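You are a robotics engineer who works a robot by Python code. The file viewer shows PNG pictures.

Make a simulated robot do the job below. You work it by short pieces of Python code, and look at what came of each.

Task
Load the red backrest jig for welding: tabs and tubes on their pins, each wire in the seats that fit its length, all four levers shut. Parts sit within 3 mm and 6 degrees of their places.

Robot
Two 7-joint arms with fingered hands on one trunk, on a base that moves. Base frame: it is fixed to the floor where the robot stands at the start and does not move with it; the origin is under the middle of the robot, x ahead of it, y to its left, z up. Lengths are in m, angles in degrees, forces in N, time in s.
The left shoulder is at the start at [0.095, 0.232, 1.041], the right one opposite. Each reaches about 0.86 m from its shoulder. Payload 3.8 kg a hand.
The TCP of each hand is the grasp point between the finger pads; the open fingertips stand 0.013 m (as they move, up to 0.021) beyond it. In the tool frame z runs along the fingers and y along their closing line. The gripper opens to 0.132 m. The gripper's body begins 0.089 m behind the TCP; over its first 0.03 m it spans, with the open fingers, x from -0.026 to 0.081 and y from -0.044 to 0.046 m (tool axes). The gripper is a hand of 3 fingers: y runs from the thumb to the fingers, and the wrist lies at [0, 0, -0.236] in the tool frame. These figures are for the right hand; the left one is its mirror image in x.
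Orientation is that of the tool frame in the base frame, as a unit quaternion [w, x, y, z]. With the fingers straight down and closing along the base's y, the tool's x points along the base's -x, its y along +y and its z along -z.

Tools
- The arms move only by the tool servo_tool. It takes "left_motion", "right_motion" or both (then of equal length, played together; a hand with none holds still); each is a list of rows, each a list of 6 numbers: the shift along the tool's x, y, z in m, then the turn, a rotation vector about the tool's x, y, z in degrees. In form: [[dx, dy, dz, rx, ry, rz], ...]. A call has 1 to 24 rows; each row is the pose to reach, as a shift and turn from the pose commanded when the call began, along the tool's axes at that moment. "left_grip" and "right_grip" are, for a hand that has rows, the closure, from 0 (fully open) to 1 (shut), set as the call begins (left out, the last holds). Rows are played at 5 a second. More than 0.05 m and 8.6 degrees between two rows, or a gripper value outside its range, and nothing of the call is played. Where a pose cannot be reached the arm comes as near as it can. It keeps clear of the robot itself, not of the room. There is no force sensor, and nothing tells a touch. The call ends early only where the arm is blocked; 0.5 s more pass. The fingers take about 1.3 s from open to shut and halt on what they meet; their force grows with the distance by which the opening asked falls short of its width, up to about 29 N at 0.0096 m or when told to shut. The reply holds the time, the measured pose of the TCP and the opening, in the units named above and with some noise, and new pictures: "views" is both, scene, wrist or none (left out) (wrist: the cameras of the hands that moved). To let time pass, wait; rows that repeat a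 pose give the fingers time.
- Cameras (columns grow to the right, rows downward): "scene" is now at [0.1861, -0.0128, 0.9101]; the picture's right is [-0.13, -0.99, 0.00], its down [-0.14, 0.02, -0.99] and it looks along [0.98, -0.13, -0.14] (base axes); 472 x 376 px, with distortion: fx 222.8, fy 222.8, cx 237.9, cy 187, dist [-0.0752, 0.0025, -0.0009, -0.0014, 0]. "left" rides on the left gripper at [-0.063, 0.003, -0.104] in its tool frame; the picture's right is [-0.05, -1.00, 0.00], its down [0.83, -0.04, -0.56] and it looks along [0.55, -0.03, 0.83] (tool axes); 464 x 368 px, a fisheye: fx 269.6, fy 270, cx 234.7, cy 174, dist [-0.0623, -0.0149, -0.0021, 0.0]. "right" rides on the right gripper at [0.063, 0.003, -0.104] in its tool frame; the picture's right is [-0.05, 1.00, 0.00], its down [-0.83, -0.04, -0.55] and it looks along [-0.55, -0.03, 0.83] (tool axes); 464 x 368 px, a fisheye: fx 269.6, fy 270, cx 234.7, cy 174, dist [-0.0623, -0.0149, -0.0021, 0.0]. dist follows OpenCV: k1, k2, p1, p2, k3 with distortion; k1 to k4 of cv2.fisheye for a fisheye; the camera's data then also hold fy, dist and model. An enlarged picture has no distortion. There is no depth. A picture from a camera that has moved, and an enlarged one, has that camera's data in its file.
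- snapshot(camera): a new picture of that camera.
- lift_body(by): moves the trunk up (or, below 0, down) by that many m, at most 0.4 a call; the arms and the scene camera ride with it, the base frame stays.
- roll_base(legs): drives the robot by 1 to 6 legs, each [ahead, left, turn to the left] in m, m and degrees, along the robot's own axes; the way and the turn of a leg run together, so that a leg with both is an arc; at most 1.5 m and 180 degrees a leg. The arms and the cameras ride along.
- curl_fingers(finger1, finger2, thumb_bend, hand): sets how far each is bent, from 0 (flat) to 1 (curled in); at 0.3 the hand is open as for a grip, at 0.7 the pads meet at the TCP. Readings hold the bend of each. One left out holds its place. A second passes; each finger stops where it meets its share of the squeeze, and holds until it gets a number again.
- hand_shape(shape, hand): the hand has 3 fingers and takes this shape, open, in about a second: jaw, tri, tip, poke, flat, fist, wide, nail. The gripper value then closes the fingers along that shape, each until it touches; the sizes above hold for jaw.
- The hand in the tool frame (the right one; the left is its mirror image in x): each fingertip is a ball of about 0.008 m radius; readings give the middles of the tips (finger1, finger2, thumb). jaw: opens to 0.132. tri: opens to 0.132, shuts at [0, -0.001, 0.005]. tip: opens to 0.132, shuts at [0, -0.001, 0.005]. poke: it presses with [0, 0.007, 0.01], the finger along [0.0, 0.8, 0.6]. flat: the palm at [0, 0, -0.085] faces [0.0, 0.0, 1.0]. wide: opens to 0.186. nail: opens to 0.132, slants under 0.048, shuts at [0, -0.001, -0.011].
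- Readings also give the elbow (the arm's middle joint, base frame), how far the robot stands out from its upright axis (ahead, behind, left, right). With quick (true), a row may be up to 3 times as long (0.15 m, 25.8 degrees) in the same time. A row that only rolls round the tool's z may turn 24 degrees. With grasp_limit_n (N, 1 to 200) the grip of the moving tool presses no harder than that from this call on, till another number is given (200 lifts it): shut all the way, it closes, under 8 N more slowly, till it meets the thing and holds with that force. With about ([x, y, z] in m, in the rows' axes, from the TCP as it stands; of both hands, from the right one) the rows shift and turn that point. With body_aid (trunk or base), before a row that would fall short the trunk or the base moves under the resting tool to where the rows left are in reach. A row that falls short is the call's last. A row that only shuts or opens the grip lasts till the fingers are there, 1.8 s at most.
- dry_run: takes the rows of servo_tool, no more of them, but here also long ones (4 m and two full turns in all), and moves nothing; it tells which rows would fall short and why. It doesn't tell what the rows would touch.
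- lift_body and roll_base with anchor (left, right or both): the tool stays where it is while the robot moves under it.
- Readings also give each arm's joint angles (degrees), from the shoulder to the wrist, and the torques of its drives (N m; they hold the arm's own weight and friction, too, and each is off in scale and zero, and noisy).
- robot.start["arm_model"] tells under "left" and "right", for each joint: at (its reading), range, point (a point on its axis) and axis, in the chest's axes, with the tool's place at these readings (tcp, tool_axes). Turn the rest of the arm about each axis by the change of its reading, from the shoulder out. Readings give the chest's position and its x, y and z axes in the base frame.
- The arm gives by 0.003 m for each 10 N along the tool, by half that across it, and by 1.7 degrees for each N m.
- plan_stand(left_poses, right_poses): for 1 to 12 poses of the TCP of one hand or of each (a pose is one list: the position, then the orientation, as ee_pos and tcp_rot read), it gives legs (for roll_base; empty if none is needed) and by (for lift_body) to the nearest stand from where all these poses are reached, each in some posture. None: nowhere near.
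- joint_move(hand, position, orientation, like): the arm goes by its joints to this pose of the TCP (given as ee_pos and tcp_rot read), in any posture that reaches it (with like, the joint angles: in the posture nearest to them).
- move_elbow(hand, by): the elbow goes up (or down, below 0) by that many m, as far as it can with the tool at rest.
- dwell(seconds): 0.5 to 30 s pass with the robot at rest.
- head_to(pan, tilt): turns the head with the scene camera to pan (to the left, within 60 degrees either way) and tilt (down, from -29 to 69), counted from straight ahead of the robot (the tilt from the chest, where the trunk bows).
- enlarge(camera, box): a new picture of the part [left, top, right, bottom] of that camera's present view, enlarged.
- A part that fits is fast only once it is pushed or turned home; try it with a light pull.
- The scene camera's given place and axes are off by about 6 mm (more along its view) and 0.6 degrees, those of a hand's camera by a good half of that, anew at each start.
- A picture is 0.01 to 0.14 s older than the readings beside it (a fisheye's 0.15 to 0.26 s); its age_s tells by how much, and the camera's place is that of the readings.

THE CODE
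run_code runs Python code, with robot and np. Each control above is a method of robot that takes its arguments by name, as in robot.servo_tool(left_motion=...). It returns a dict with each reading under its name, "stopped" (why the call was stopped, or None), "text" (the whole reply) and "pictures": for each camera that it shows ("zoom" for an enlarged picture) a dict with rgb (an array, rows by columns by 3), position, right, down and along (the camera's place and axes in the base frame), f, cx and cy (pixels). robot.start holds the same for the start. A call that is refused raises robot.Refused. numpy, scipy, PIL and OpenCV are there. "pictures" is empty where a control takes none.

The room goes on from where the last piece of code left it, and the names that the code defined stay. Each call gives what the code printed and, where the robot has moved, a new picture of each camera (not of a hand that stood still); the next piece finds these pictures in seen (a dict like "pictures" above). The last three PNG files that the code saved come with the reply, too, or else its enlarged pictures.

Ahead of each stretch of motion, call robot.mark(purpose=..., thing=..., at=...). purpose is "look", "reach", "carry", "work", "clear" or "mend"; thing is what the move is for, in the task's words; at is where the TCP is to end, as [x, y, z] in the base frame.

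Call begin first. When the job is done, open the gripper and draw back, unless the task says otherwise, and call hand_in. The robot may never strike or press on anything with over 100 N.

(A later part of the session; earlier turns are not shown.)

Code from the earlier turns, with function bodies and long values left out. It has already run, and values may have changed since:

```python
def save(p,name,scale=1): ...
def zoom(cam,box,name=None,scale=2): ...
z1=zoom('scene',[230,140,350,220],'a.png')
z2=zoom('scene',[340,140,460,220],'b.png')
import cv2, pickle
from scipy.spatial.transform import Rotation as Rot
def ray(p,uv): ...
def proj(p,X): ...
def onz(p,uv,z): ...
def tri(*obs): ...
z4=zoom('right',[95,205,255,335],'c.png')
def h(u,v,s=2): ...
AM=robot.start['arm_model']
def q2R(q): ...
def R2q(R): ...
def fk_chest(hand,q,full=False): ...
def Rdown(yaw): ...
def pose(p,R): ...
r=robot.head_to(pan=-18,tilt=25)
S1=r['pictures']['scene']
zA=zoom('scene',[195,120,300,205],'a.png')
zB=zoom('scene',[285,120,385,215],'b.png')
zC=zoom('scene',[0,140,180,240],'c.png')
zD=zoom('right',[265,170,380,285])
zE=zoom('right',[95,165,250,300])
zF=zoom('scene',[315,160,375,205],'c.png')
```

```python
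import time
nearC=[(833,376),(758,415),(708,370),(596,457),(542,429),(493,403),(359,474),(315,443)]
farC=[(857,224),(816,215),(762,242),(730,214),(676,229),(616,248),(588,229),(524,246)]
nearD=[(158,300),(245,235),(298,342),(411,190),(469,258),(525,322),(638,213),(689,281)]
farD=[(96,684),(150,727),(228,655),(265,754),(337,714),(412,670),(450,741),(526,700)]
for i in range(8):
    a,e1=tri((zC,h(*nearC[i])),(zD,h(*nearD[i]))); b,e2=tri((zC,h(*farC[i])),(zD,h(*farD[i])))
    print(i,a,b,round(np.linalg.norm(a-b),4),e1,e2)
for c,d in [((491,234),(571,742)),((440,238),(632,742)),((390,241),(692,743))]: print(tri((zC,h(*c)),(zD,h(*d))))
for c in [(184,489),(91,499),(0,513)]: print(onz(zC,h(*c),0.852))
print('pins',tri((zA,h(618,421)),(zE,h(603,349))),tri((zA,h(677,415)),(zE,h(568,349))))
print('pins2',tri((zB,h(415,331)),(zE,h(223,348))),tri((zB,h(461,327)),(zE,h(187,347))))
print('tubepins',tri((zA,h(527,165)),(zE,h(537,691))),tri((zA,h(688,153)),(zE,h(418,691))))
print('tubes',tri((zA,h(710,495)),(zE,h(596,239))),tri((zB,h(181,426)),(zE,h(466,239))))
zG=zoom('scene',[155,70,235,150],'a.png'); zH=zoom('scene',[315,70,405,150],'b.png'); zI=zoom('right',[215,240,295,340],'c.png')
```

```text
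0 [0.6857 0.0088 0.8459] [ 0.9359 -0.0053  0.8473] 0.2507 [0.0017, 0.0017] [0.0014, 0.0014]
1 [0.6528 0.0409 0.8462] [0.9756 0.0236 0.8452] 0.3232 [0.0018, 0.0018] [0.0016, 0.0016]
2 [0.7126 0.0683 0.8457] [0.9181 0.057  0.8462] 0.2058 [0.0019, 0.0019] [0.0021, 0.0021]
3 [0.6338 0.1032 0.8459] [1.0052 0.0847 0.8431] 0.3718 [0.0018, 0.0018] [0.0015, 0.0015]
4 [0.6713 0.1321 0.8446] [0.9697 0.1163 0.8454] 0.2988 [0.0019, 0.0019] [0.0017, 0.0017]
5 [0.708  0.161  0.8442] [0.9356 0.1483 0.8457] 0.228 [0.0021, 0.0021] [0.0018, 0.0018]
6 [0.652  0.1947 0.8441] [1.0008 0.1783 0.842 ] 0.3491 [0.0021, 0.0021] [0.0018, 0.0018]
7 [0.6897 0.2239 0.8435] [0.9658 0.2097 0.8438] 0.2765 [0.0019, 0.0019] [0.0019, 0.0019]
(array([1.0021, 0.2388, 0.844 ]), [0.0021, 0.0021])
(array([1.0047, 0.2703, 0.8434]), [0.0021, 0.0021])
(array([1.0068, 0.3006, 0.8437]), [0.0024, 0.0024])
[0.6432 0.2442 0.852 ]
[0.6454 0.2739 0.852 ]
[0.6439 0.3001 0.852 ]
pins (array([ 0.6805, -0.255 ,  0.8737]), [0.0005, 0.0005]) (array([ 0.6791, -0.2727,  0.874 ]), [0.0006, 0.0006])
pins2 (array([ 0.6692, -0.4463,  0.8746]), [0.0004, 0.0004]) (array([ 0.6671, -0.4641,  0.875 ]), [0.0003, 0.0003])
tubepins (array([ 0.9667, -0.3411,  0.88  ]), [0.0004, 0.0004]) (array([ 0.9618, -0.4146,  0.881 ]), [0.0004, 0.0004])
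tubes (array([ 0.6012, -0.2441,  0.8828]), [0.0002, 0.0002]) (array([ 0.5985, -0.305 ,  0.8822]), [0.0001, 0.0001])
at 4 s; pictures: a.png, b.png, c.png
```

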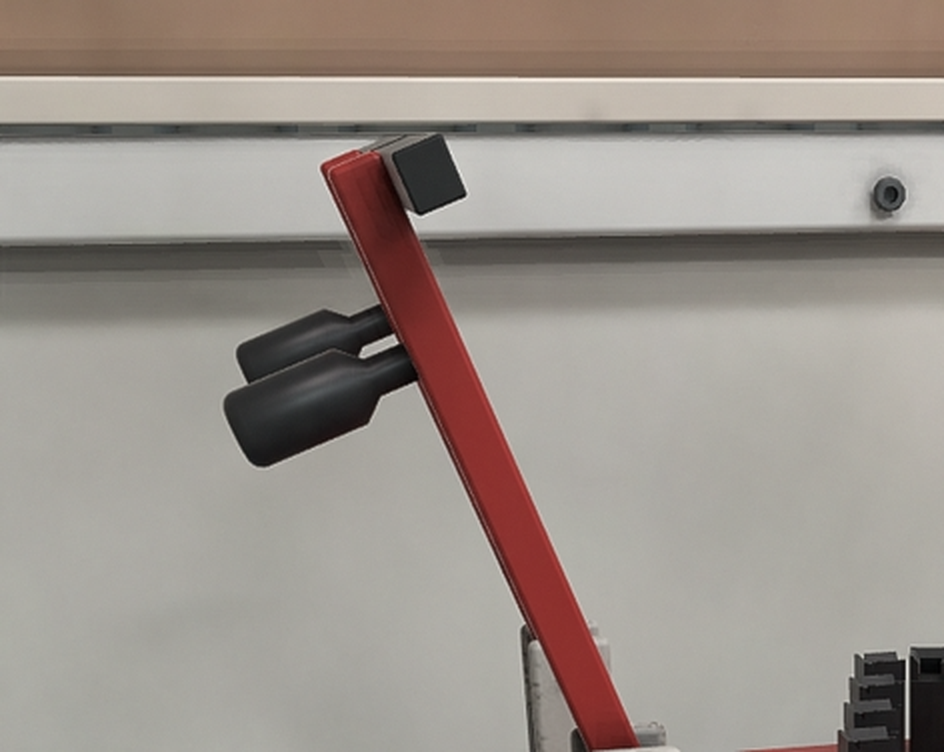

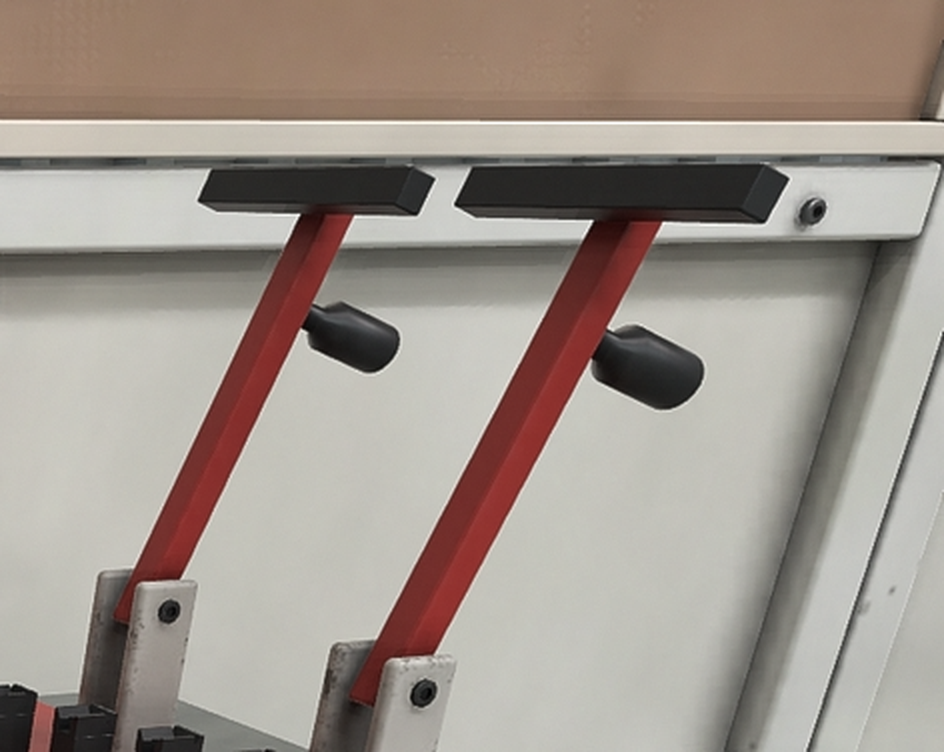

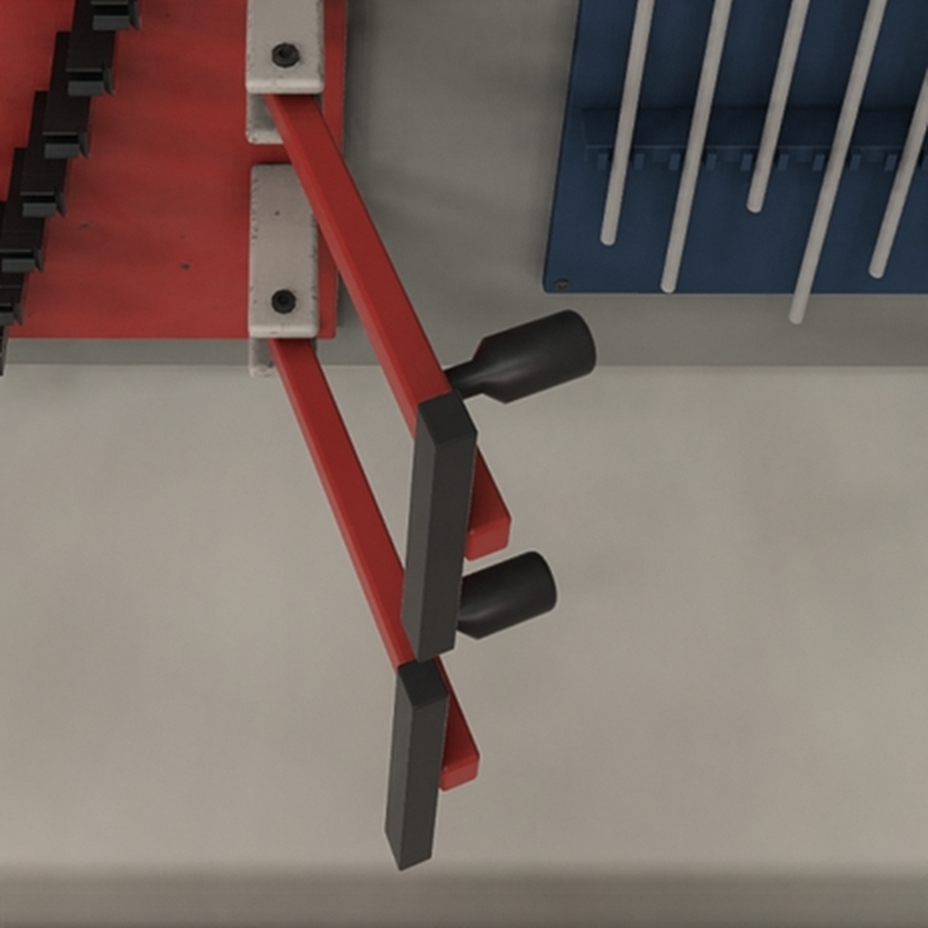

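```python
L=[]
for i in range(8):
    r=robot.snapshot(camera='right'); p=r['pictures']['right']; L.append(np.r_[p['position'],p['along'],p['right']])
print(r['text'][:600]); print(list(r.keys()))
L=np.array(L); print(L.mean(0)); print(L.std(0)*1000)
L=[]
for i in range(8):
    r=robot.snapshot(camera='scene'); p=r['pictures']['scene']; L.append(np.r_[p['position'],p['along'],p['right']])
L=np.array(L); print(L.mean(0)); print(L.std(0)*1000)
for st in [[pose([0.965,-0.34,0.94],Rdown(-93)),pose([0.96,-0.415,0.89],Rdown(-93)),pose([0.6,-0.244,0.875],Rdown(-93)),pose([0.61,-0.5,0.85],Rdown(-93))],
           [pose([0.965,-0.34,0.94],Rdown(87)),pose([0.96,-0.415,0.89],Rdown(87)),pose([0.6,-0.244,0.875],Rdown(87)),pose([0.61,-0.5,0.85],Rdown(-93))]]:
    print(robot.plan_stand(right_poses=st)['text'])
zl=zoom('left',[190,90,400,368],'a.png')
```

```text
taken
['stopped', 'text', 'taken', 'pictures']
[ 0.2201 -0.1071  1.3505  0.556  -0.027  -0.8307  0.0515  0.9986  0.0021]
[0. 0. 0. 0. 0. 0. 0. 0. 0.]
[ 0.2008 -0.0301  1.0642  0.8619 -0.2798 -0.4229 -0.3088 -0.9511  0.    ]
[0. 0. 0. 0. 0. 0. 0. 0. 0.]
legs: [[0.3, -0.15, 0.0], [0.0, 0.0, 15.0]]
by: -0.2
legs: [[0.3, -0.15, 0.0], [0.0, 0.0, 15.0]]
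by: -0.2
at 4 s; pictures: scene, a.png
```

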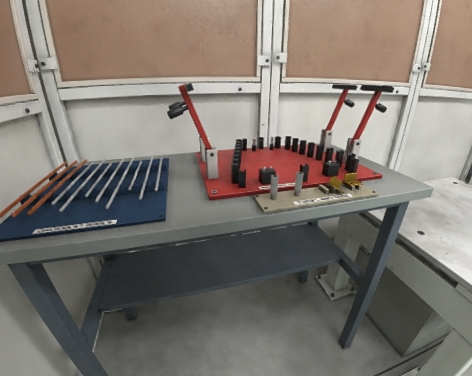

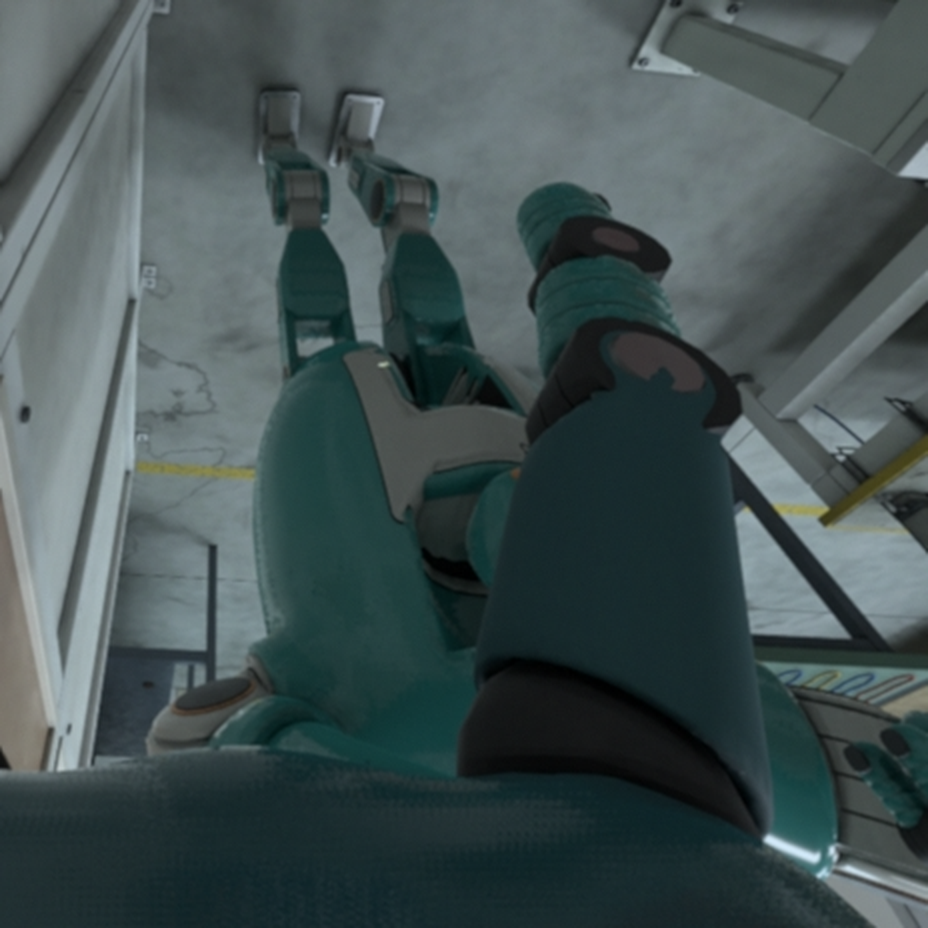

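```python
ST=dict(robot.start); 
def upd(r):
    global ST
    for k,v in r.items():
        if k not in('pictures','text'): ST[k]=v
    return r
ST.update({'chest position':[-0.0111,-0.0003,1.1784],'chest axes':[[0.9878,0,-0.156],[0,1,0],[0.156,0,0.9878]],
 'left_ee_pos':[0.5247,0.2634,1.2119],'left_tcp_rot':[0,0.001,1,0.001],'right_ee_pos':[0.2848,-0.1098,1.2465],'right_tcp_rot':[0,0,1,0.001],
 'left_joint angles':[126.9,-1.3,96.6,65.6,-100.6,-114.9,48.6],'right_joint angles':[114.5,55.5,-44.8,111.1,128.9,-115.2,6.0]})
def Rz(a): return Rot.from_euler('z',a,degrees=True).as_matrix()
def Rx(a): return Rot.from_euler('x',a,degrees=True).as_matrix()
def Ry(a): return Rot.from_euler('y',a,degrees=True).as_matrix()
def tolocal(st,p,R):
    return Rz(-st[2])@(np.array(p)-np.array([st[0],st[1],0])),Rz(-st[2])@R
def rowto(p0,R0,p,R):
    return [float(x) for x in np.r_[R0.T@(np.array(p)-p0),np.degrees(Rot.from_matrix(R0.T@R).as_rotvec())]]
W=[([0.61,-0.5,0.85],Rdown(-93)),([0.61,-0.5,0.93],Rdown(-93)),([0.69,-0.455,0.88],Rdown(-93)),([0.61,-0.46,0.85],Rx(35)@Rdown(-93)),([0.69,-0.264,0.88],Rdown(-93)),([0.6,-0.305,0.875],Rdown(-93)),([0.6,-0.305,0.94],Rdown(-93)),([0.96,-0.415,0.94],Rdown(-93)),([0.96,-0.415,0.89],Rdown(-93)),([0.6,-0.244,0.94],Rdown(-93)),([0.6,-0.244,0.875],Rdown(-93)),([0.965,-0.34,0.94],Rdown(-93)),([0.965,-0.34,0.89],Rdown(-93))]
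for st in [(0.29,-0.17,18),(0.28,-0.15,25),(0.31,-0.12,18)]:
    ps=[pose(*tolocal(st,p,R)) for p,R in W]
    print(st,robot.plan_stand(right_poses=ps[1:])['text'])
    p0=np.array(ST['right_ee_pos']);R0=q2R(ST['right_tcp_rot'])
    rows=[rowto(p0,R0,*tolocal(st,p,R)) for p,R in W]
    print(robot.dry_run(right_motion=rows)['text'])
```

```text
(0.29, -0.17, 18) legs: [[0.225, 0.075, 0.0], [0.0, 0.0, 15.0]]
by: -0.3
right hand would fall short: row 1, 2, 6, 7 (row 1: joint 4, 6 at its end (1 is at the shoulder); short by 0.273 m and 60.0 degrees; another posture of the arm reaches the last pose; with body_aid the robot looks for a place from which the rows are in reach)
right fingertips at the last pose, as now bent (base frame): [[0.662, -0.386, 0.886], [0.654, -0.408, 0.886], [0.519, -0.343, 0.886]]
(0.28, -0.15, 25) legs: [[0.225, 0.0, 0.0], [0.0, 0.0, 15.0]]
by: -0.3
right hand would fall short: row 1, 2, 3, 6, 7, 10, 11 (row 1: joint 4, 6 at its end (1 is at the shoulder); short by 0.331 m and 71.0 degrees; another posture of the arm reaches the last pose; with body_aid the robot looks for a place from which the rows are in reach)
right fingertips at the last pose, as now bent (base frame): [[0.611, -0.486, 0.886], [0.6, -0.507, 0.886], [0.474, -0.426, 0.886]]
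(0.31, -0.12, 18) legs: [[0.3, 0.075, 0.0]]
by: -0.3
right hand would fall short: row 1, 2, 3, 6, 7, 8, 10, 11 (row 1: joint 4, 6 at its end (1 is at the shoulder); short by 0.319 m and 66.0 degrees; another posture of the arm reaches the last pose; with body_aid the robot looks for a place from which the rows are in reach)
right fingertips at the last pose, as now bent (base frame): [[0.628, -0.427, 0.886], [0.619, -0.449, 0.886], [0.484, -0.385, 0.886]]
at 4 s; pictures: scene
```

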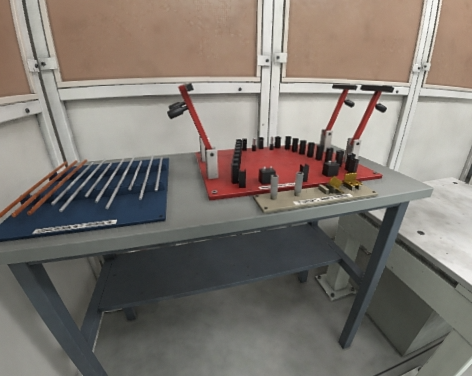

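```python
from scipy.optimize import least_squares
def rodr(a,th):
    K=np.array([[0,-a[2],a[1]],[a[2],0,-a[0]],[-a[1],a[0],0]]); return np.eye(3)+np.sin(th)*K+(1-np.cos(th))*K@K
KM={hd:dict(ax=[np.array(a)/np.linalg.norm(a) for a in AM[hd]['axis']],pt=np.array(AM[hd]['point']),at=np.array(AM[hd]['at']),rng=np.array(AM[hd]['range']),tcp=np.array(AM[hd]['tcp']),T=np.array(AM[hd]['tool_axes']).T) for hd in('left','right')}
def fk(hd,q):
    m=KM[hd];R=np.eye(3);t=np.zeros(3);pts=np.zeros((7,3));axs=np.zeros((7,3))
    for i in range(7):
        a=m['ax'][i];p=m['pt'][i];pts[i]=R@p+t;axs[i]=R@a
        Ri=rodr(a,np.radians(q[i]-m['at'][i]));t=R@(p-Ri@p)+t;R=R@Ri
    return R@m['tcp']+t,R@m['T'],pts,axs
def ik(hd,p,R,q0,it=60,lim=True):
    q=np.array(q0,float);rng=KM[hd]['rng']
    for k in range(it):
        P,Rt,pts,axs=fk(hd,q)
        e=np.r_[p-P,0.3*Rot.from_matrix(R@Rt.T).as_rotvec()]
        if np.linalg.norm(e)<2e-4: break
        J=np.vstack([np.cross(axs,P-pts).T,0.3*axs.T])
        w=np.ones(7)
        for _ in range(3):
            Jw=J*w; dq=w*(Jw.T@np.linalg.solve(Jw@Jw.T+1e-4*np.eye(6),e))
            bad=((q<=rng[:,0]+1e-6)&(dq<0))|((q>=rng[:,1]-1e-6)&(dq>0))
            if not(lim and bad.any()): break
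            w[bad]=0
        dq=np.degrees(dq); s=np.abs(dq).max(); 
        if s>20: dq*=20/s
        q=q+dq
        if lim: q=np.clip(q,rng[:,0],rng[:,1])
    return q,np.linalg.norm(e)
def chest(st,cz='top'):
    c,CR={'top':(np.array([-0.0111,0,1.1784]),Ry(8.97)),'mid':(np.array([0.02,0,1.10]),Ry(20)),'low':(np.array([0.0504,0,1.026]),Ry(30.93))}[cz]
    return np.array([st[0],st[1],0])+Rz(st[2])@c,Rz(st[2])@CR
rs=np.random.RandomState(0)
def allik(hd,c,CR,p,R,n=25):
    out=[];rng=KM[hd]['rng']
    for k in range(n):
        q,e=ik(hd,CR.T@(np.array(p)-c),CR.T@R,rs.uniform(rng[:,0],rng[:,1]))
        if e<1e-3: out.append((q,c+CR@fk(hd,q)[2][3]))
    return out
c,CR=chest((0.29,-0.17,18))
for p,R in [W[0],W[3],W[4],W[7],W[9],W[11]]:
    o=allik('right',c,CR,p,R); o.sort(key=lambda a:(a[0][5]>0,a[1][2])); print(p,len(o))
    for q,e in o[::2]: print('   ',q.round(0),e.round(2))
```

```text
[0.61, -0.5, 0.85] 18
    [  63.  -15.   95.  141.  -58. -115.  -85.] [ 0.58 -0.22  0.98]
    [ -17.   54.   22.  138.   63. -108.   46.] [ 0.38 -0.68  1.01]
    [-32.  84.  18. 137.  74. -76.  58.] [ 0.42 -0.72  1.17]
    [-65. 102.  40. 135.  77. -55.  64.] [ 0.47 -0.7   1.26]
    [ 63. -15.  95. 141. 122. 115.  95.] [ 0.58 -0.22  0.98]
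    [ 67. -14.  99. 141. 121. 112.  92.] [ 0.59 -0.22  0.99]
    [ 83. -10. 114. 141. 116.  97.  85.] [ 0.63 -0.2   1.06]
    [ -36.   88.   19.  137. -106.   72. -121.] [ 0.43 -0.72  1.19]
    [ 106.  119. -137.  140. -109.   55. -117.] [ 0.47 -0.69  1.26]
[0.61, -0.46, 0.85] 20
    [ -11.   27.   42.  125.   79. -115.   23.] [ 0.34 -0.58  0.91]
    [ -12.   28.   41.  125.   80. -113.   23.] [ 0.34 -0.59  0.91]
    [  84.   15.  128.  126.  -79. -115. -111.] [ 0.69 -0.31  1.09]
    [ 27. 118. -75. 127. 163. -25. -28.] [ 0.48 -0.67  1.3 ]
    [ -21.  125.  -34.  125. -163.  -25.  -56.] [ 0.53 -0.64  1.33]
    [ -11.   28.   41.  125. -100.  114. -157.] [ 0.34 -0.58  0.91]
    [ -55.   88.   26.  123.  -60.   42. -169.] [ 0.4  -0.72  1.21]
    [108.  42. 147. 125.  84.  76.  67.] [ 0.71 -0.41  1.26]
    [ 32. 118. -80. 127. -19.  25. 154.] [ 0.48 -0.68  1.3 ]
    [-26. 127. -31. 125.  23.  26. 118.] [ 0.53 -0.63  1.33]
[0.69, -0.264, 0.88] 6
    [  42.   50.  -31.  126.   67. -112.   85.] [ 0.63 -0.54  1.02]
    [  60.   66.  -57.  127. -103.   90.  -88.] [ 0.66 -0.56  1.12]
    [ 125.   59. -138.  126.  -85.   39.  -84.] [ 0.67 -0.45  1.35]
[0.96, -0.415, 0.94] 15
    [  78.   14.   64.   59.  -47. -111.  -22.] [ 0.69 -0.31  1.09]
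    [  82.   12.   73.   60.  -57. -107.  -25.] [ 0.69 -0.3   1.11]
    [ 93.  11.  94.  60. -77. -96. -30.] [ 0.7  -0.28  1.15]
    [ 112.   21.  138.   59. -119.  -72.  -27.] [ 0.7  -0.29  1.26]
    [ 110.   63. -131.   59.  134.  -65.   21.] [ 0.69 -0.48  1.28]
    [110.  19. 132.  59.  68.  75. 151.] [ 0.7  -0.29  1.24]
    [ 108.   64. -126.   59.  -50.   67. -157.] [ 0.69 -0.49  1.28]
    [ 114.   59. -144.   59.  -35.   62. -163.] [ 0.69 -0.46  1.3 ]
[0.6, -0.244, 0.94] 12
    [  55.   51.  -38.  142.   83. -114.  112.] [ 0.66 -0.51  1.06]
    [-66. 147.  75. 136.  96. -64. 107.] [ 0.64 -0.51  1.3 ]
    [-66. 147.  75. 136.  96. -64. 107.] [ 0.64 -0.51  1.3 ]
    [ 144.   51. -143.  142.   98.  -31.  112.] [ 0.62 -0.4   1.43]
    [ 148.   46. -147.  142.  102.  -26.  109.] [ 0.61 -0.38  1.44]
    [-66. 147.  75. 136. -84.  64. -73.] [ 0.64 -0.51  1.3 ]
[0.965, -0.34, 0.94] 14
    [  67.   41.  -14.   56.   45. -111.   28.] [ 0.7  -0.44  1.09]
    [ 75.  53. -47.  56.  74. -97.  36.] [ 0.7  -0.48  1.15]
    [ 80.  57. -61.  57.  86. -91.  37.] [ 0.7  -0.48  1.17]
    [ 86.  59. -74.  57.  94. -86.  37.] [ 0.7  -0.48  1.19]
    [ 94.  59. -91.  57. 106. -79.  36.] [ 0.7  -0.48  1.22]
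    [ 108.   55. -125.   57.  131.  -67.   29.] [ 0.7  -0.44  1.27]
    [  71.   50.  -36.   56. -115.  102. -146.] [ 0.7  -0.47  1.13]
at 4 s; pictures: none, as the robot has not moved
```

```python
robot.mark(purpose='reach',thing='tabs',at=[0.505,-0.36,1.247])
r=upd(robot.roll_base(legs=[[0.22,-0.25,0]])); print(r['text'])
r=upd(robot.head_to(pan=-25,tilt=38)); print(r['text'])
```

```text
clock: 6.5
left_ee_pos: [0.7485, 0.0153, 1.213]
left_tcp_rot: [0.001, 0.004, 1.0, 0.001]
left_opening: 0.1318
left_shape: jaw
left_bend: [0.3, 0.3, 0.3]
left_fingertips: [[-0.0113, 0.0734, 0.0051], [0.0118, 0.0739, 0.0056], [-0.0001, -0.0748, 0.0038]]
left_joint angles: [127.0, -1.3, 96.6, 65.4, -100.6, -114.9, 48.7]
left_joint torques: [16.47, 4.35, -5.99, -0.89, 0.04, 0.18, 0.09]
left_elbow: [0.5253, -0.1391, 1.3172]
right_ee_pos: [0.505, -0.3541, 1.2471]
right_tcp_rot: [0.0, 0.003, 1.0, 0.001]
right_opening: 0.1318
right_shape: jaw
right_bend: [0.3, 0.3, 0.3]
right_fingertips: [[0.0114, 0.0741, 0.005], [-0.0118, 0.0741, 0.0047], [-0.0003, -0.0748, 0.0035]]
right_joint angles: [114.6, 55.6, -44.8, 111.1, 129.0, -115.2, 6.0]
right_joint torques: [11.34, 1.96, 4.66, -2.34, 0.04, 0.0, 0.03]
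right_elbow: [0.5085, -0.6165, 1.3384]
trunk travel left (down, up): [-0.475, 0.007]
robot x, y, heading: [0.2207, -0.2413, -0.6]
stands out: [0.612, 0.28, 0.346, 0.443]
chest position: [0.2086, -0.2428, 1.1775]
chest axes: [[0.9878, -0.0062, -0.1555], [0.0063, 1.0, -0.0003], [0.1555, -0.0007, 0.9878]]
head pan, tilt: [-18.0, 25.0]
clock: 7.7
left_ee_pos: [0.7486, 0.014, 1.213]
left_tcp_rot: [0.001, 0.004, 1.0, 0.001]
left_opening: 0.1318
left_shape: jaw
left_bend: [0.3, 0.3, 0.3]
left_fingertips: [[-0.0113, 0.0734, 0.0051], [0.0118, 0.0739, 0.0056], [-0.0001, -0.0748, 0.0038]]
left_joint angles: [127.0, -1.3, 96.6, 65.4, -100.6, -114.9, 48.7]
left_joint torques: [17.12, 4.33, -6.18, -1.03, -0.04, 0.12, 0.11]
left_elbow: [0.5271, -0.1377, 1.319]
right_ee_pos: [0.5057, -0.3543, 1.2457]
right_tcp_rot: [0.0, 0.003, 1.0, 0.001]
right_opening: 0.1318
right_shape: jaw
right_bend: [0.3, 0.3, 0.3]
right_fingertips: [[0.0114, 0.0741, 0.005], [-0.0118, 0.0741, 0.0047], [-0.0003, -0.0748, 0.0035]]
right_joint angles: [114.6, 55.5, -44.8, 111.1, 129.0, -115.2, 6.0]
right_joint torques: [11.77, 2.41, 5.11, -2.31, 0.06, 0.01, 0.01]
right_elbow: [0.5085, -0.6165, 1.3384]
trunk travel left (down, up): [-0.475, 0.007]
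robot x, y, heading: [0.221, -0.2416, -0.6]
stands out: [0.612, 0.28, 0.345, 0.443]
chest position: [0.2098, -0.2439, 1.1781]
chest axes: [[0.9877, -0.0062, -0.156], [0.0063, 1.0, 0.0], [0.156, -0.001, 0.9878]]
head pan, tilt: [-24.9, 37.9]
at 8 s; pictures: scene, right, left
```

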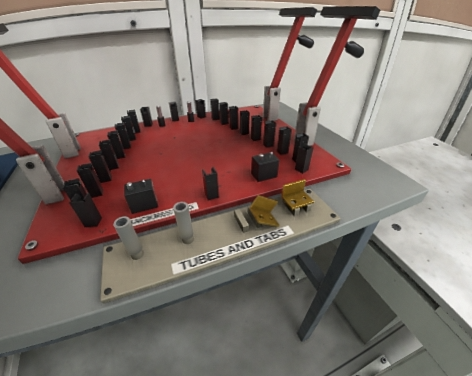

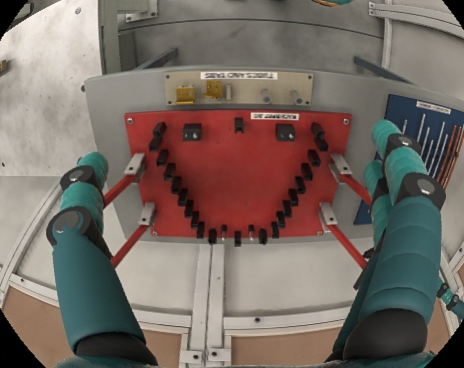

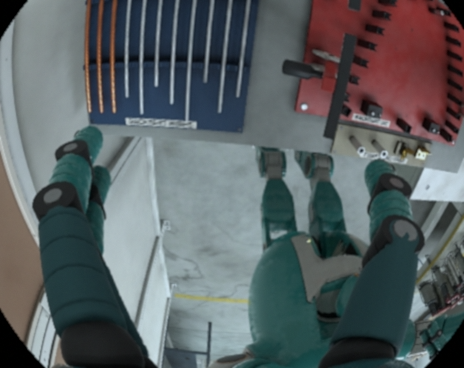

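```python
P2=dict(seen)
for k,p in P2.items(): print(k,p['position'],p['along'])
Z={}
Z['r2a']=zoom('right',[120,60,245,185],'a.png')
Z['r2b']=zoom('right',[235,60,360,185],'b.png')
Z['r2c']=zoom('right',[140,150,340,260],'c.png')
print(Z['r2a']['position'])
```

```text
scene [ 0.4118 -0.2834  1.0429] [ 0.713  -0.3369 -0.6149]
right [ 0.4403 -0.3522  1.351 ] [ 0.5545 -0.031  -0.8316]
left [0.8113 0.0166 1.3175] [-0.5523 -0.0226 -0.8334]
[ 0.4403 -0.3522  1.351 ]
at 8 s; pictures: a.png, b.png, c.png
```

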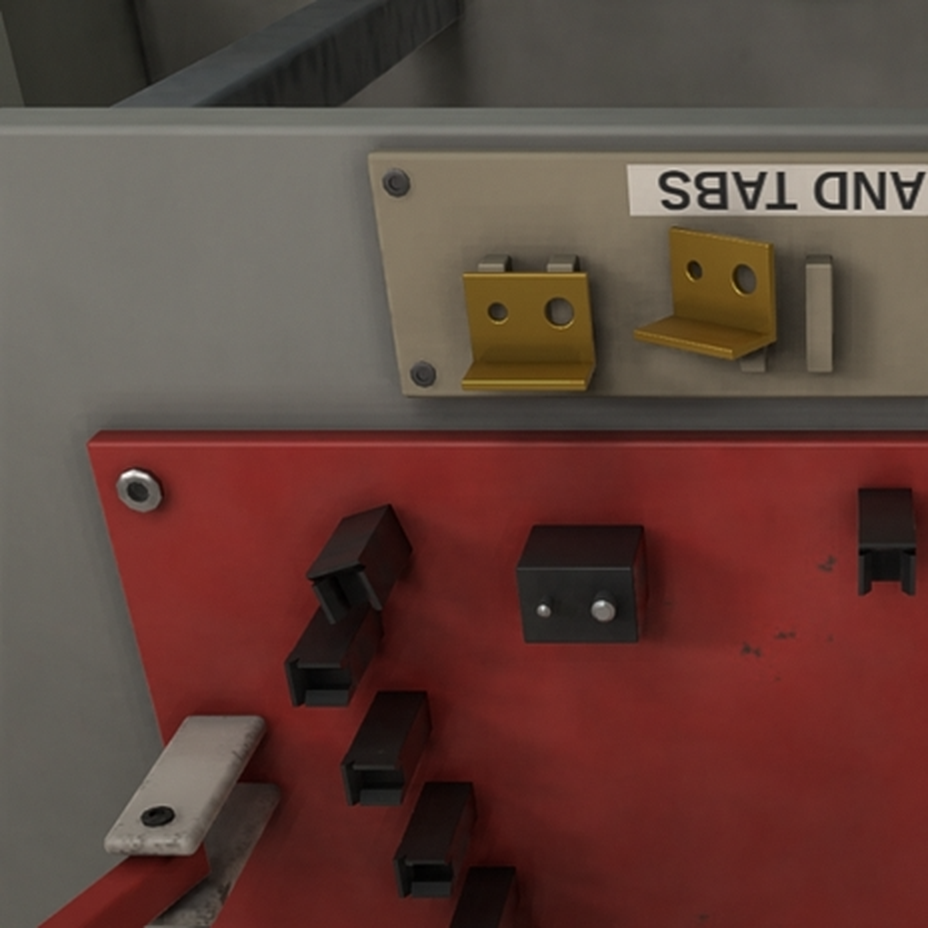

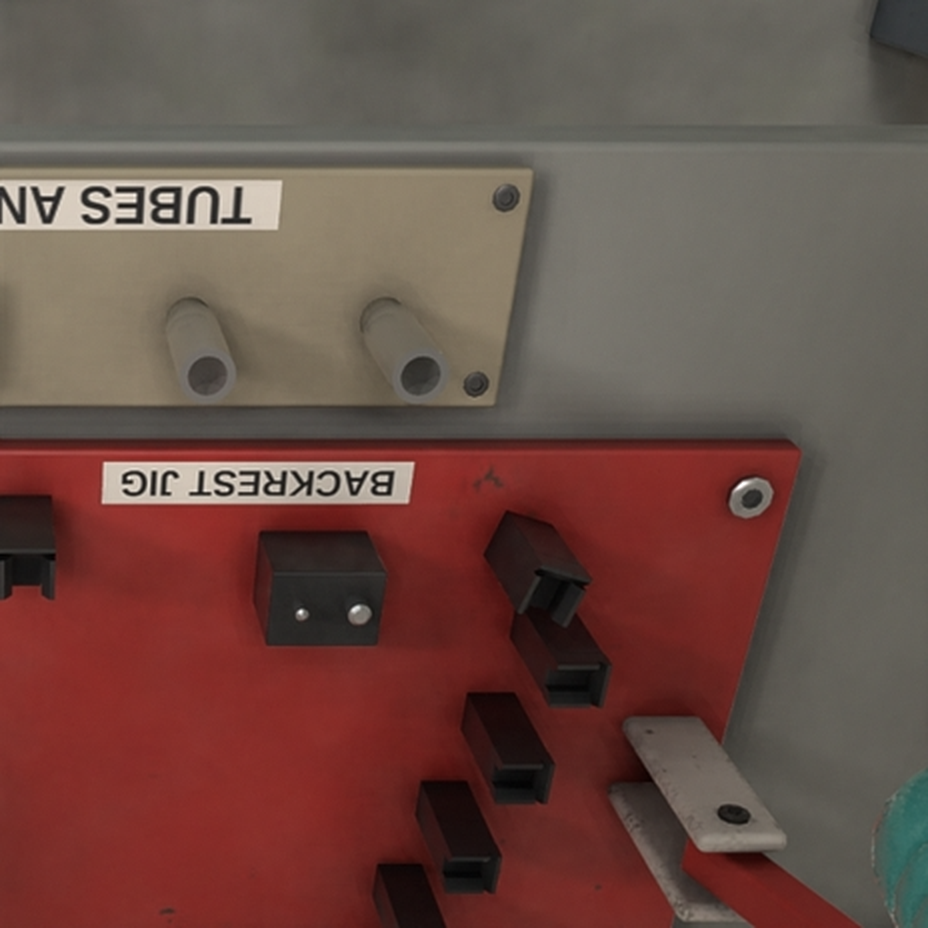

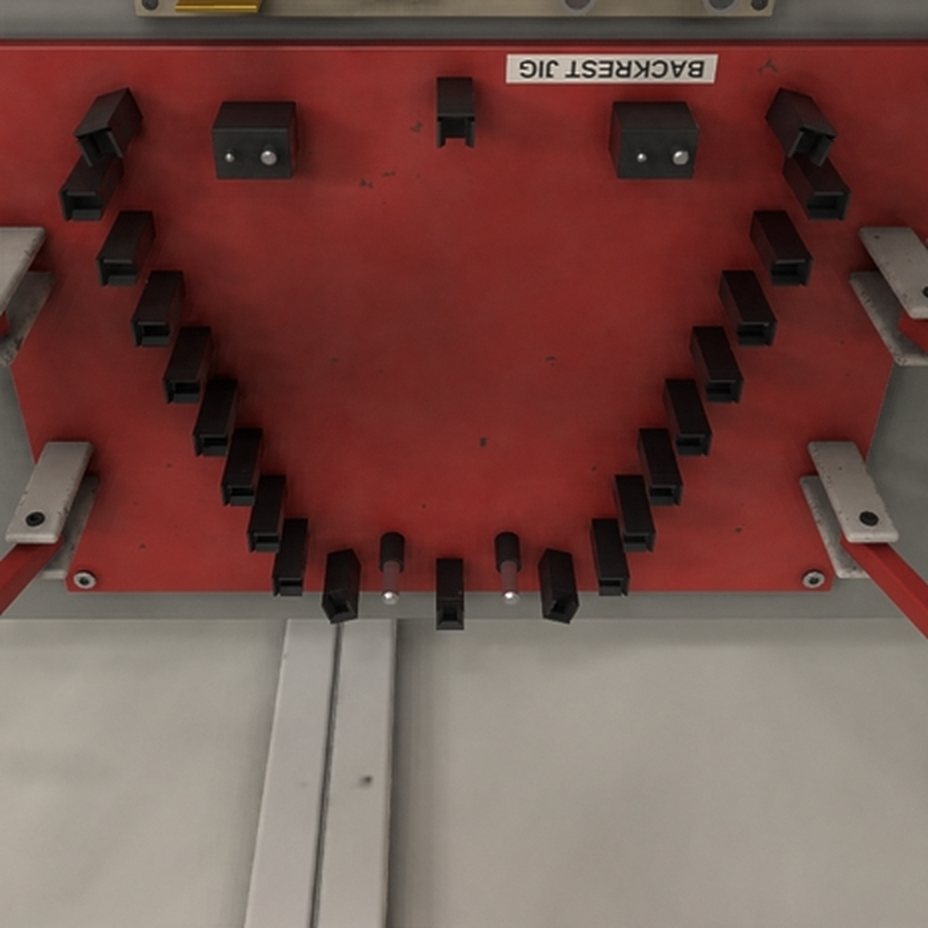

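```python
Z['s2a']=zoom('scene',[228,140,358,240],'a.png')
Z['s2b']=zoom('scene',[15,140,225,305],'b.png')
Z['s2c']=zoom('scene',[95,80,265,190],'c.png')
```

```text
at 8 s; pictures: a.png, b.png, c.png
```

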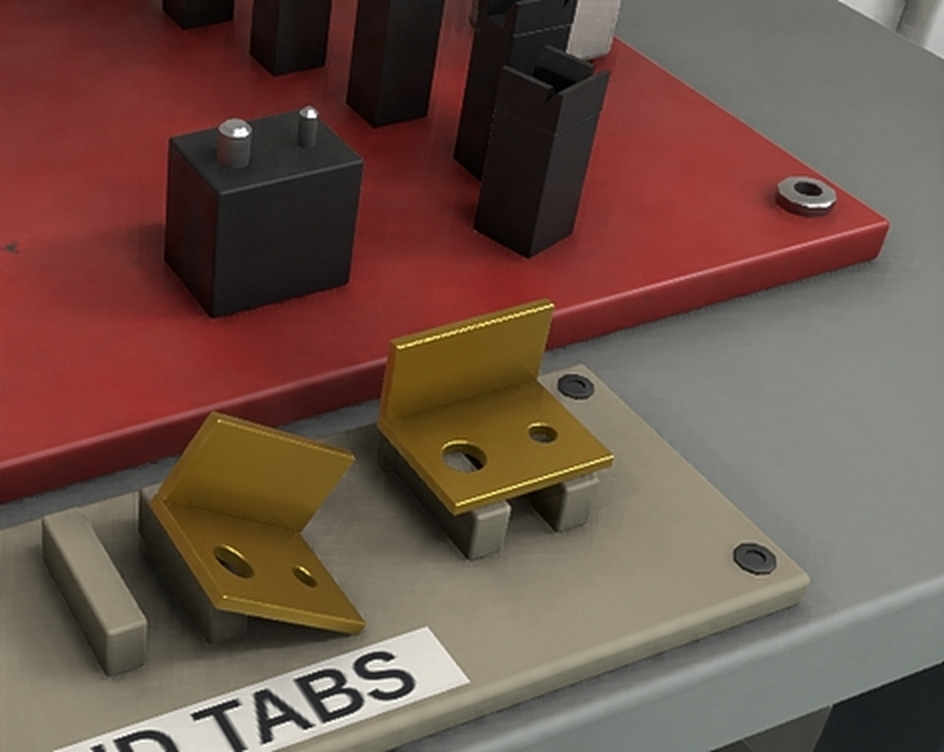

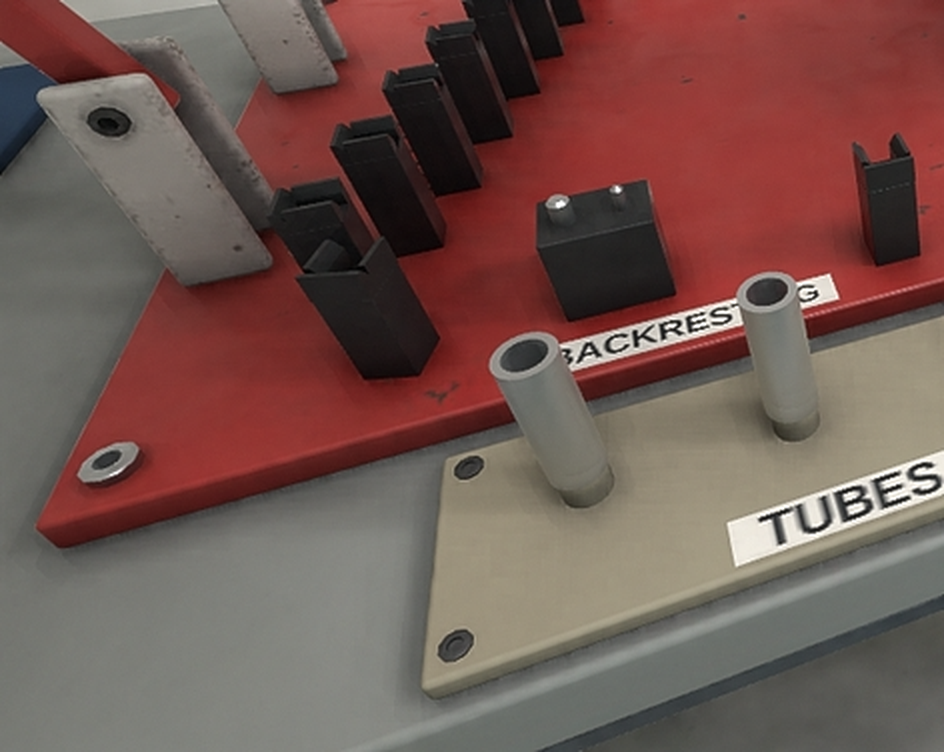

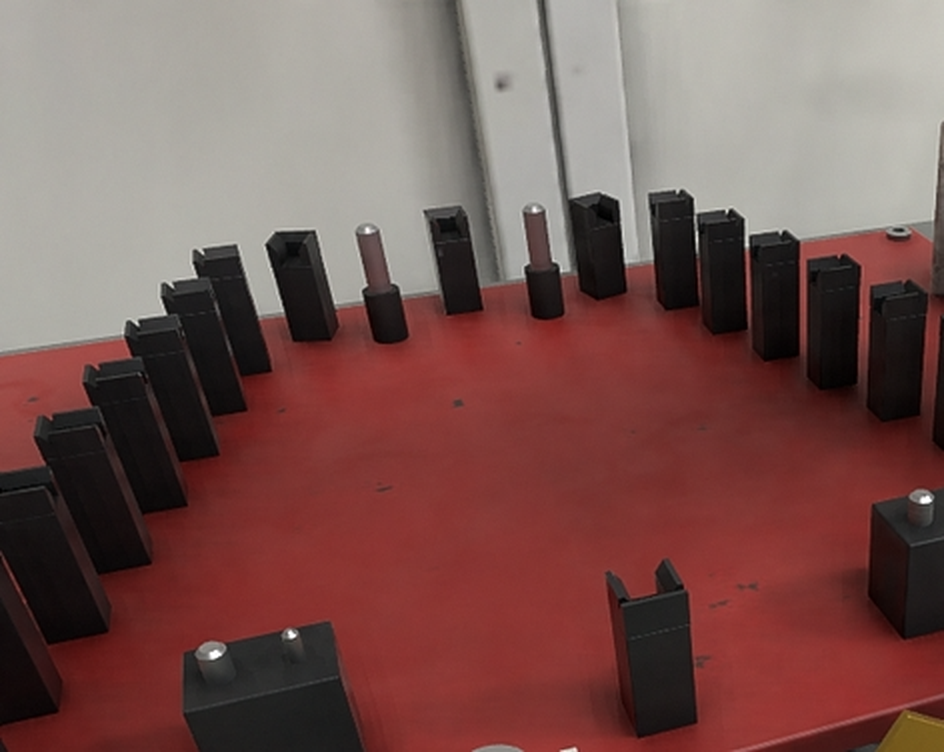

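```python
L=[];LS=[];ims=[]
for i in range(5):
    r=upd(robot.dwell(seconds=0.5)); p=robot.snapshot(camera='right')['pictures']['right']; s=robot.snapshot(camera='scene')['pictures']['scene']
    L.append(np.r_[r['right_ee_pos'],p['position'],p['along'],p['right']]); LS.append(np.r_[r['chest position'],s['position'],s['along'],s['right']]); ims.append(p['rgb'])
print(np.array(L));print(np.array(LS))
g=[cv2.cvtColor(np.asarray(i).astype(np.uint8),cv2.COLOR_RGB2GRAY)[60:250,120:350].astype(np.float32) for i in ims]
print([np.round(cv2.phaseCorrelate(g[0],x)[0],3) for x in g])
```

```text
[[ 0.5057 -0.3543  1.2457  0.4403 -0.3522  1.351   0.5545 -0.0311 -0.8316  0.0582  0.9983  0.0016]
 [ 0.5057 -0.3543  1.2457  0.4403 -0.3522  1.351   0.5545 -0.0311 -0.8316  0.0583  0.9983  0.0016]
 [ 0.5057 -0.3543  1.2457  0.4403 -0.3522  1.351   0.5545 -0.031  -0.8316  0.0583  0.9983  0.0016]
 [ 0.5057 -0.3543  1.2457  0.4402 -0.3522  1.351   0.5545 -0.031  -0.8316  0.0582  0.9983  0.0016]
 [ 0.5057 -0.3543  1.2457  0.4402 -0.3522  1.351   0.5545 -0.031  -0.8316  0.0582  0.9983  0.0016]]
[[ 0.2098 -0.2439  1.1781  0.4118 -0.2834  1.0429  0.7129 -0.3369 -0.615  -0.4272 -0.9041  0.    ]
 [ 0.2098 -0.2439  1.1781  0.4118 -0.2834  1.0429  0.7129 -0.3369 -0.615  -0.4272 -0.9041  0.    ]
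 [ 0.2098 -0.2439  1.1781  0.4118 -0.2834  1.0429  0.7129 -0.3369 -0.615  -0.4272 -0.9041  0.    ]
 [ 0.2098 -0.2439  1.1781  0.4118 -0.2834  1.0429  0.7129 -0.3369 -0.615  -0.4272 -0.9041  0.    ]
 [ 0.2098 -0.2439  1.1781  0.4118 -0.2834  1.0429  0.7129 -0.3369 -0.615  -0.4272 -0.9041  0.    ]]
[array([0., 0.]), array([0.039, 0.003]), array([ 0.019, -0.001]), array([-0.   , -0.016]), array([-0.003, -0.009])]
at 10 s; pictures: scene
```

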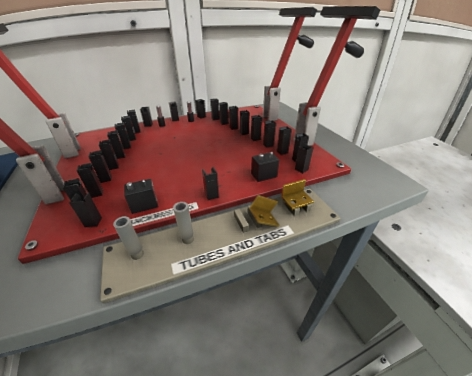

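```python
Z.update(z1=z1,z2=z2,z4=z4,zA=zA,zB=zB,zC=zC,zD=zD,zE=zE,zF=zF,zG=zG,zH=zH,zI=zI)
VIEW=dict(z1='s0',z2='s0',z4='r0',zA='s1',zB='s1',zC='s1',zF='s1',zG='s1',zH='s1',zD='r1',zE='r1',zI='r1',r2a='r2',r2b='r2',r2c='r2',s2a='s2',s2b='s2',s2c='s2')
def view(n): 
    import re
    return VIEW.get(n) or re.match(r'[srl]\d+',n).group(0)
OBS={}
def add(name,**k):
    for n,uv in k.items(): OBS.setdefault(name,{})[n]=h(*uv[:2],*(uv[2:] or (2,)))
add('rsFL',z1=(220,451),z4=(846,269),zA=(181,632),zE=(863,264),r2b=(751,498),s2b=(106,459))
add('rsFR',z2=(764,423),zB=(789,416),r2a=(138,491),s2a=(808,189))
add('rsBL',z1=(103,343),r2c=(814,579))
add('rsBR',r2c=(84,580),s2c=(899,231))
add('trFL',z1=(668,531),z4=(633,116),zE=(672,110),r2b=(506,197),s2b=(455,644))
add('trBL',z1=(581,490),z4=(644,206),zA=(554,673),zE=(680,202),r2b=(476,383),s2b=(469,466))
add('trFR',z2=(791,494),zB=(774,568),r2a=(396,183),s2a=(755,557))
add('trBR',r2a=(422,374),s2a=(575,385))
add('bolt1',z1=(211,218),z4=(823,496),zA=(158,311),zE=(843,468),r2b=(733,814),s2b=(109,122),zI=(286,54))
add('bolt2',z1=(153,212),z4=(822,647),zE=(842,640),r2c=(869,518),zI=(283,300))
add('bolt3',z2=(554,235),zB=(645,194),r2a=(157,816),zH=(423,692))
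add('bolt4',z2=(293,230),zB=(419,121),r2c=(35,519),zH=(169,610))
add('t1',z1=(740,293),z4=(545,271),zA=(710,495),zE=(596,239),r2b=(420,374),s2b=(525,355))
add('t2',z2=(91,303),z4=(399,271),zB=(181,426),zE=(466,239),r2b=(208,375),s2b=(767,291))
add('spot',z4=(470,524),zA=(630,329),zE=(507,543),r2c=(483,441),s2c=(458,403))
add('pLb',z1=(638,303),z4=(558,369),zA=(618,420),zE=(603,349),r2b=(359,614),s2b=(557,202),s2c=(211,649))
add('pLs',z1=(696,303),z4=(519,369),zA=(677,414),zE=(568,349),r2b=(301,614),s2b=(617,188),s2c=(290,633))
add('pRb',z2=(324,311),zB=(415,330),zE=(223,348),r2a=(603,610),s2a=(235,126),zF=(227,54))
add('pRs',z2=(373,311),zB=(461,326),zE=(187,347),r2a=(543,610),s2a=(309,111),zF=(313,46))
add('tpL',z1=(534,247),z4=(500,679),zA=(527,165),zE=(537,691),r2c=(511,598),s2c=(367,228))
add('tpR',z1=(683,245),z4=(376,679),zA=(688,153),zE=(418,691),r2c=(390,597),s2c=(533,207))
for i in range(8):
    add('wn%d'%i,zC=nearC[i],zD=nearD[i]); add('wf%d'%i,zC=farC[i],zD=farD[i])
CAL={c:np.zeros(6) for c in 'srl'}; VE={}
def corr(p,c,ve=None,cal=None):
    cal=CAL[c] if cal is None else cal
    B=np.stack([p['right'],p['down'],p['along']],1); u,s,vt=np.linalg.svd(B); B=u@vt
    pos=np.array(p['position'])+B@cal[:3]; B=B@Rot.from_rotvec(cal[3:]).as_matrix()
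    if ve is not None: pos=pos+ve[:3]; B=Rot.from_rotvec(ve[3:]).as_matrix()@B
    q=dict(p); q.update(position=pos,right=B[:,0],down=B[:,1],along=B[:,2]); return q
def C(n): v=view(n); return corr(Z[n],v[0],VE.get(v))
PT={}
def BA(sv=(0.0003,0.0006),px=0.6,verbose=True):
    names=[n for n in OBS if len({view(k) for k in OBS[n]})>1]
    views=sorted({view(k) for n in names for k in OBS[n]})
    X0=[PT[n] if n in PT else tri(*[(C(k),uv) for k,uv in OBS[n].items()])[0] for n in names]
    bypic={}
    for i,n in enumerate(names):
        for k,uv in OBS[n].items(): bypic.setdefault(k,[]).append((i,uv))
    nv=len(views)
    def unpack(x): return x[:18].reshape(3,6),x[18:18+6*nv].reshape(nv,6),x[18+6*nv:].reshape(-1,3)
    def res(x,det=False):
        cal,ve,X=unpack(x);out=[];D=[]
        for k,l in bypic.items():
            v=view(k);p=corr(Z[k],v[0],ve[views.index(v)],cal['srl'.index(v[0])])
            e=np.atleast_2d(proj(p,X[[i for i,_ in l]]))-np.array([uv for _,uv in l]);out.append(e.ravel()/px)
            D+=[(names[i],k,ee) for (i,_),ee in zip(l,e)]
        if det: return D
        out.append((cal/np.array([[.004,.004,.006,.007,.007,.007],[.002,.002,.004,.004,.004,.004],[.002,.002,.004,.004,.004,.004]])).ravel())
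        out.append((ve/np.array([sv[0]]*3+[sv[1]]*3)).ravel())
        return np.concatenate(out)
    x0=np.r_[np.concatenate([CAL[c] for c in 'srl']),np.concatenate([VE.get(v,np.zeros(6)) for v in views]),np.ravel(X0)]
    s=least_squares(res,x0,x_scale=1e-3,loss='soft_l1',f_scale=2.0)
    cal,ve,X=unpack(s.x)
    for i,c in enumerate('srl'): CAL[c]=cal[i].copy()
    for i,v in enumerate(views): VE[v]=ve[i].copy()
    for n,x in zip(names,X): PT[n]=x.copy()
    D=res(s.x,True); sd=np.sqrt(np.diag(np.linalg.inv(s.jac.T@s.jac)))
    if verbose:
        print('cost',round(s.cost,1),'rms',np.sqrt(np.mean([e@e for _,_,e in D])/2).round(2),'worst',[(a,b,e.round(1)) for a,b,e in sorted(D,key=lambda d:-d[2]@d[2])[:5]])
        for i,c in enumerate('srl'): print(c,(cal[i,:3]*1e3).round(1),np.degrees(cal[i,3:]).round(2),'+-',(sd[6*i:6*i+3]*1e3).round(1),np.degrees(sd[6*i+3:6*i+6]).round(2))
        for i,v in enumerate(views): print(v,(ve[i,:3]*1e3).round(1),np.degrees(ve[i,3:]).round(2),end=' | ')
        print()
BA()
for n,x in PT.items(): print(n,x)
print([round(np.linalg.norm(PT['wn%d'%i]-PT['wf%d'%i]),4) for i in range(8)])
```

```text
cost 30.2 rms 0.26 worst [('rsFL', 's2b', array([0.6, 0.6])), ('pLb', 's2b', array([ 0. , -0.9])), ('rsFL', 'z1', array([-0.3, -0.8])), ('pLs', 'zE', array([-0.8, -0.1])), ('pLb', 'z4', array([-0.1,  0.7]))]
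s [ 1.4 -0.8 -3.6] [-0.28 -0.11  0.17] +- [1.9 1.5 1.3] [0.11 0.08 0.1 ]
r [0.1 0.7 3.8] [ 0.45 -0.01 -0.22] +- [1.7 1.3 1.8] [0.12 0.1  0.08]
l [ 0. -0.  0.] [0. 0. 0.] +- [2. 2. 4.] [0.23 0.23 0.23]
r0 [0.2 0.1 0.1] [ 0.01 -0.01  0.02] | r1 [-0.2 -0.1 -0.2] [-0.01  0.04 -0.02] | r2 [0.  0.  0.1] [-0.   -0.02  0.01] | s0 [ 0. -0.  0.] [ 0.    0.01 -0.01] | s1 [-0.   0.1 -0. ] [ 0.01 -0.    0.01] | s2 [-0.  -0.1  0. ] [-0.01 -0.    0.  ] | 
rsFL [ 0.6565 -0.1207  0.836 ]
rsFR [ 0.6307 -0.5901  0.8361]
rsBL [ 0.9942 -0.1393  0.8353]
rsBR [ 0.9686 -0.6081  0.8362]
trFL [ 0.5606 -0.2083  0.8292]
trBL [ 0.6164 -0.2115  0.829 ]
trFR [ 0.545  -0.4918  0.8293]
trBR [ 0.6011 -0.4952  0.829 ]
bolt1 [ 0.7363 -0.1349  0.9   ]
bolt2 [ 0.8801 -0.1427  0.8998]
bolt3 [ 0.7114 -0.5843  0.9006]
bolt4 [ 0.8543 -0.5921  0.9008]
t1 [ 0.5948 -0.2422  0.8834]
t2 [ 0.5915 -0.3019  0.8836]
spot [ 0.8705 -0.3484  0.8328]
pLb [ 0.672  -0.2526  0.8749]
pLs [ 0.6711 -0.2705  0.8748]
pRb [ 0.6616 -0.4418  0.8751]
pRs [ 0.6606 -0.4599  0.875 ]
tpL [ 0.9511 -0.3359  0.881 ]
tpR [ 0.9461 -0.4074  0.8818]
wn0 [0.6738 0.0079 0.8498]
wf0 [ 0.9149 -0.0061  0.8518]
wn1 [0.6415 0.0392 0.8503]
wf1 [0.9523 0.0221 0.8501]
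wn2 [0.6987 0.0659 0.8504]
wf2 [0.8967 0.0547 0.8512]
wn3 [0.6219 0.0999 0.851 ]
wf3 [0.9791 0.0813 0.8488]
wn4 [0.6575 0.1279 0.8502]
wf4 [0.9446 0.1119 0.8513]
wn5 [0.6924 0.1558 0.8503]
wf5 [0.9113 0.1428 0.8519]
wn6 [0.6375 0.1884 0.8507]
wf6 [0.9727 0.1716 0.8488]
wn7 [0.6732 0.2165 0.8507]
wf7 [0.9386 0.2018 0.8508]
[np.float64(0.2415), np.float64(0.3113), np.float64(0.1984), np.float64(0.3578), np.float64(0.2876), np.float64(0.2193), np.float64(0.3356), np.float64(0.2658)]
at 10 s; pictures: none, as the robot has not moved
```

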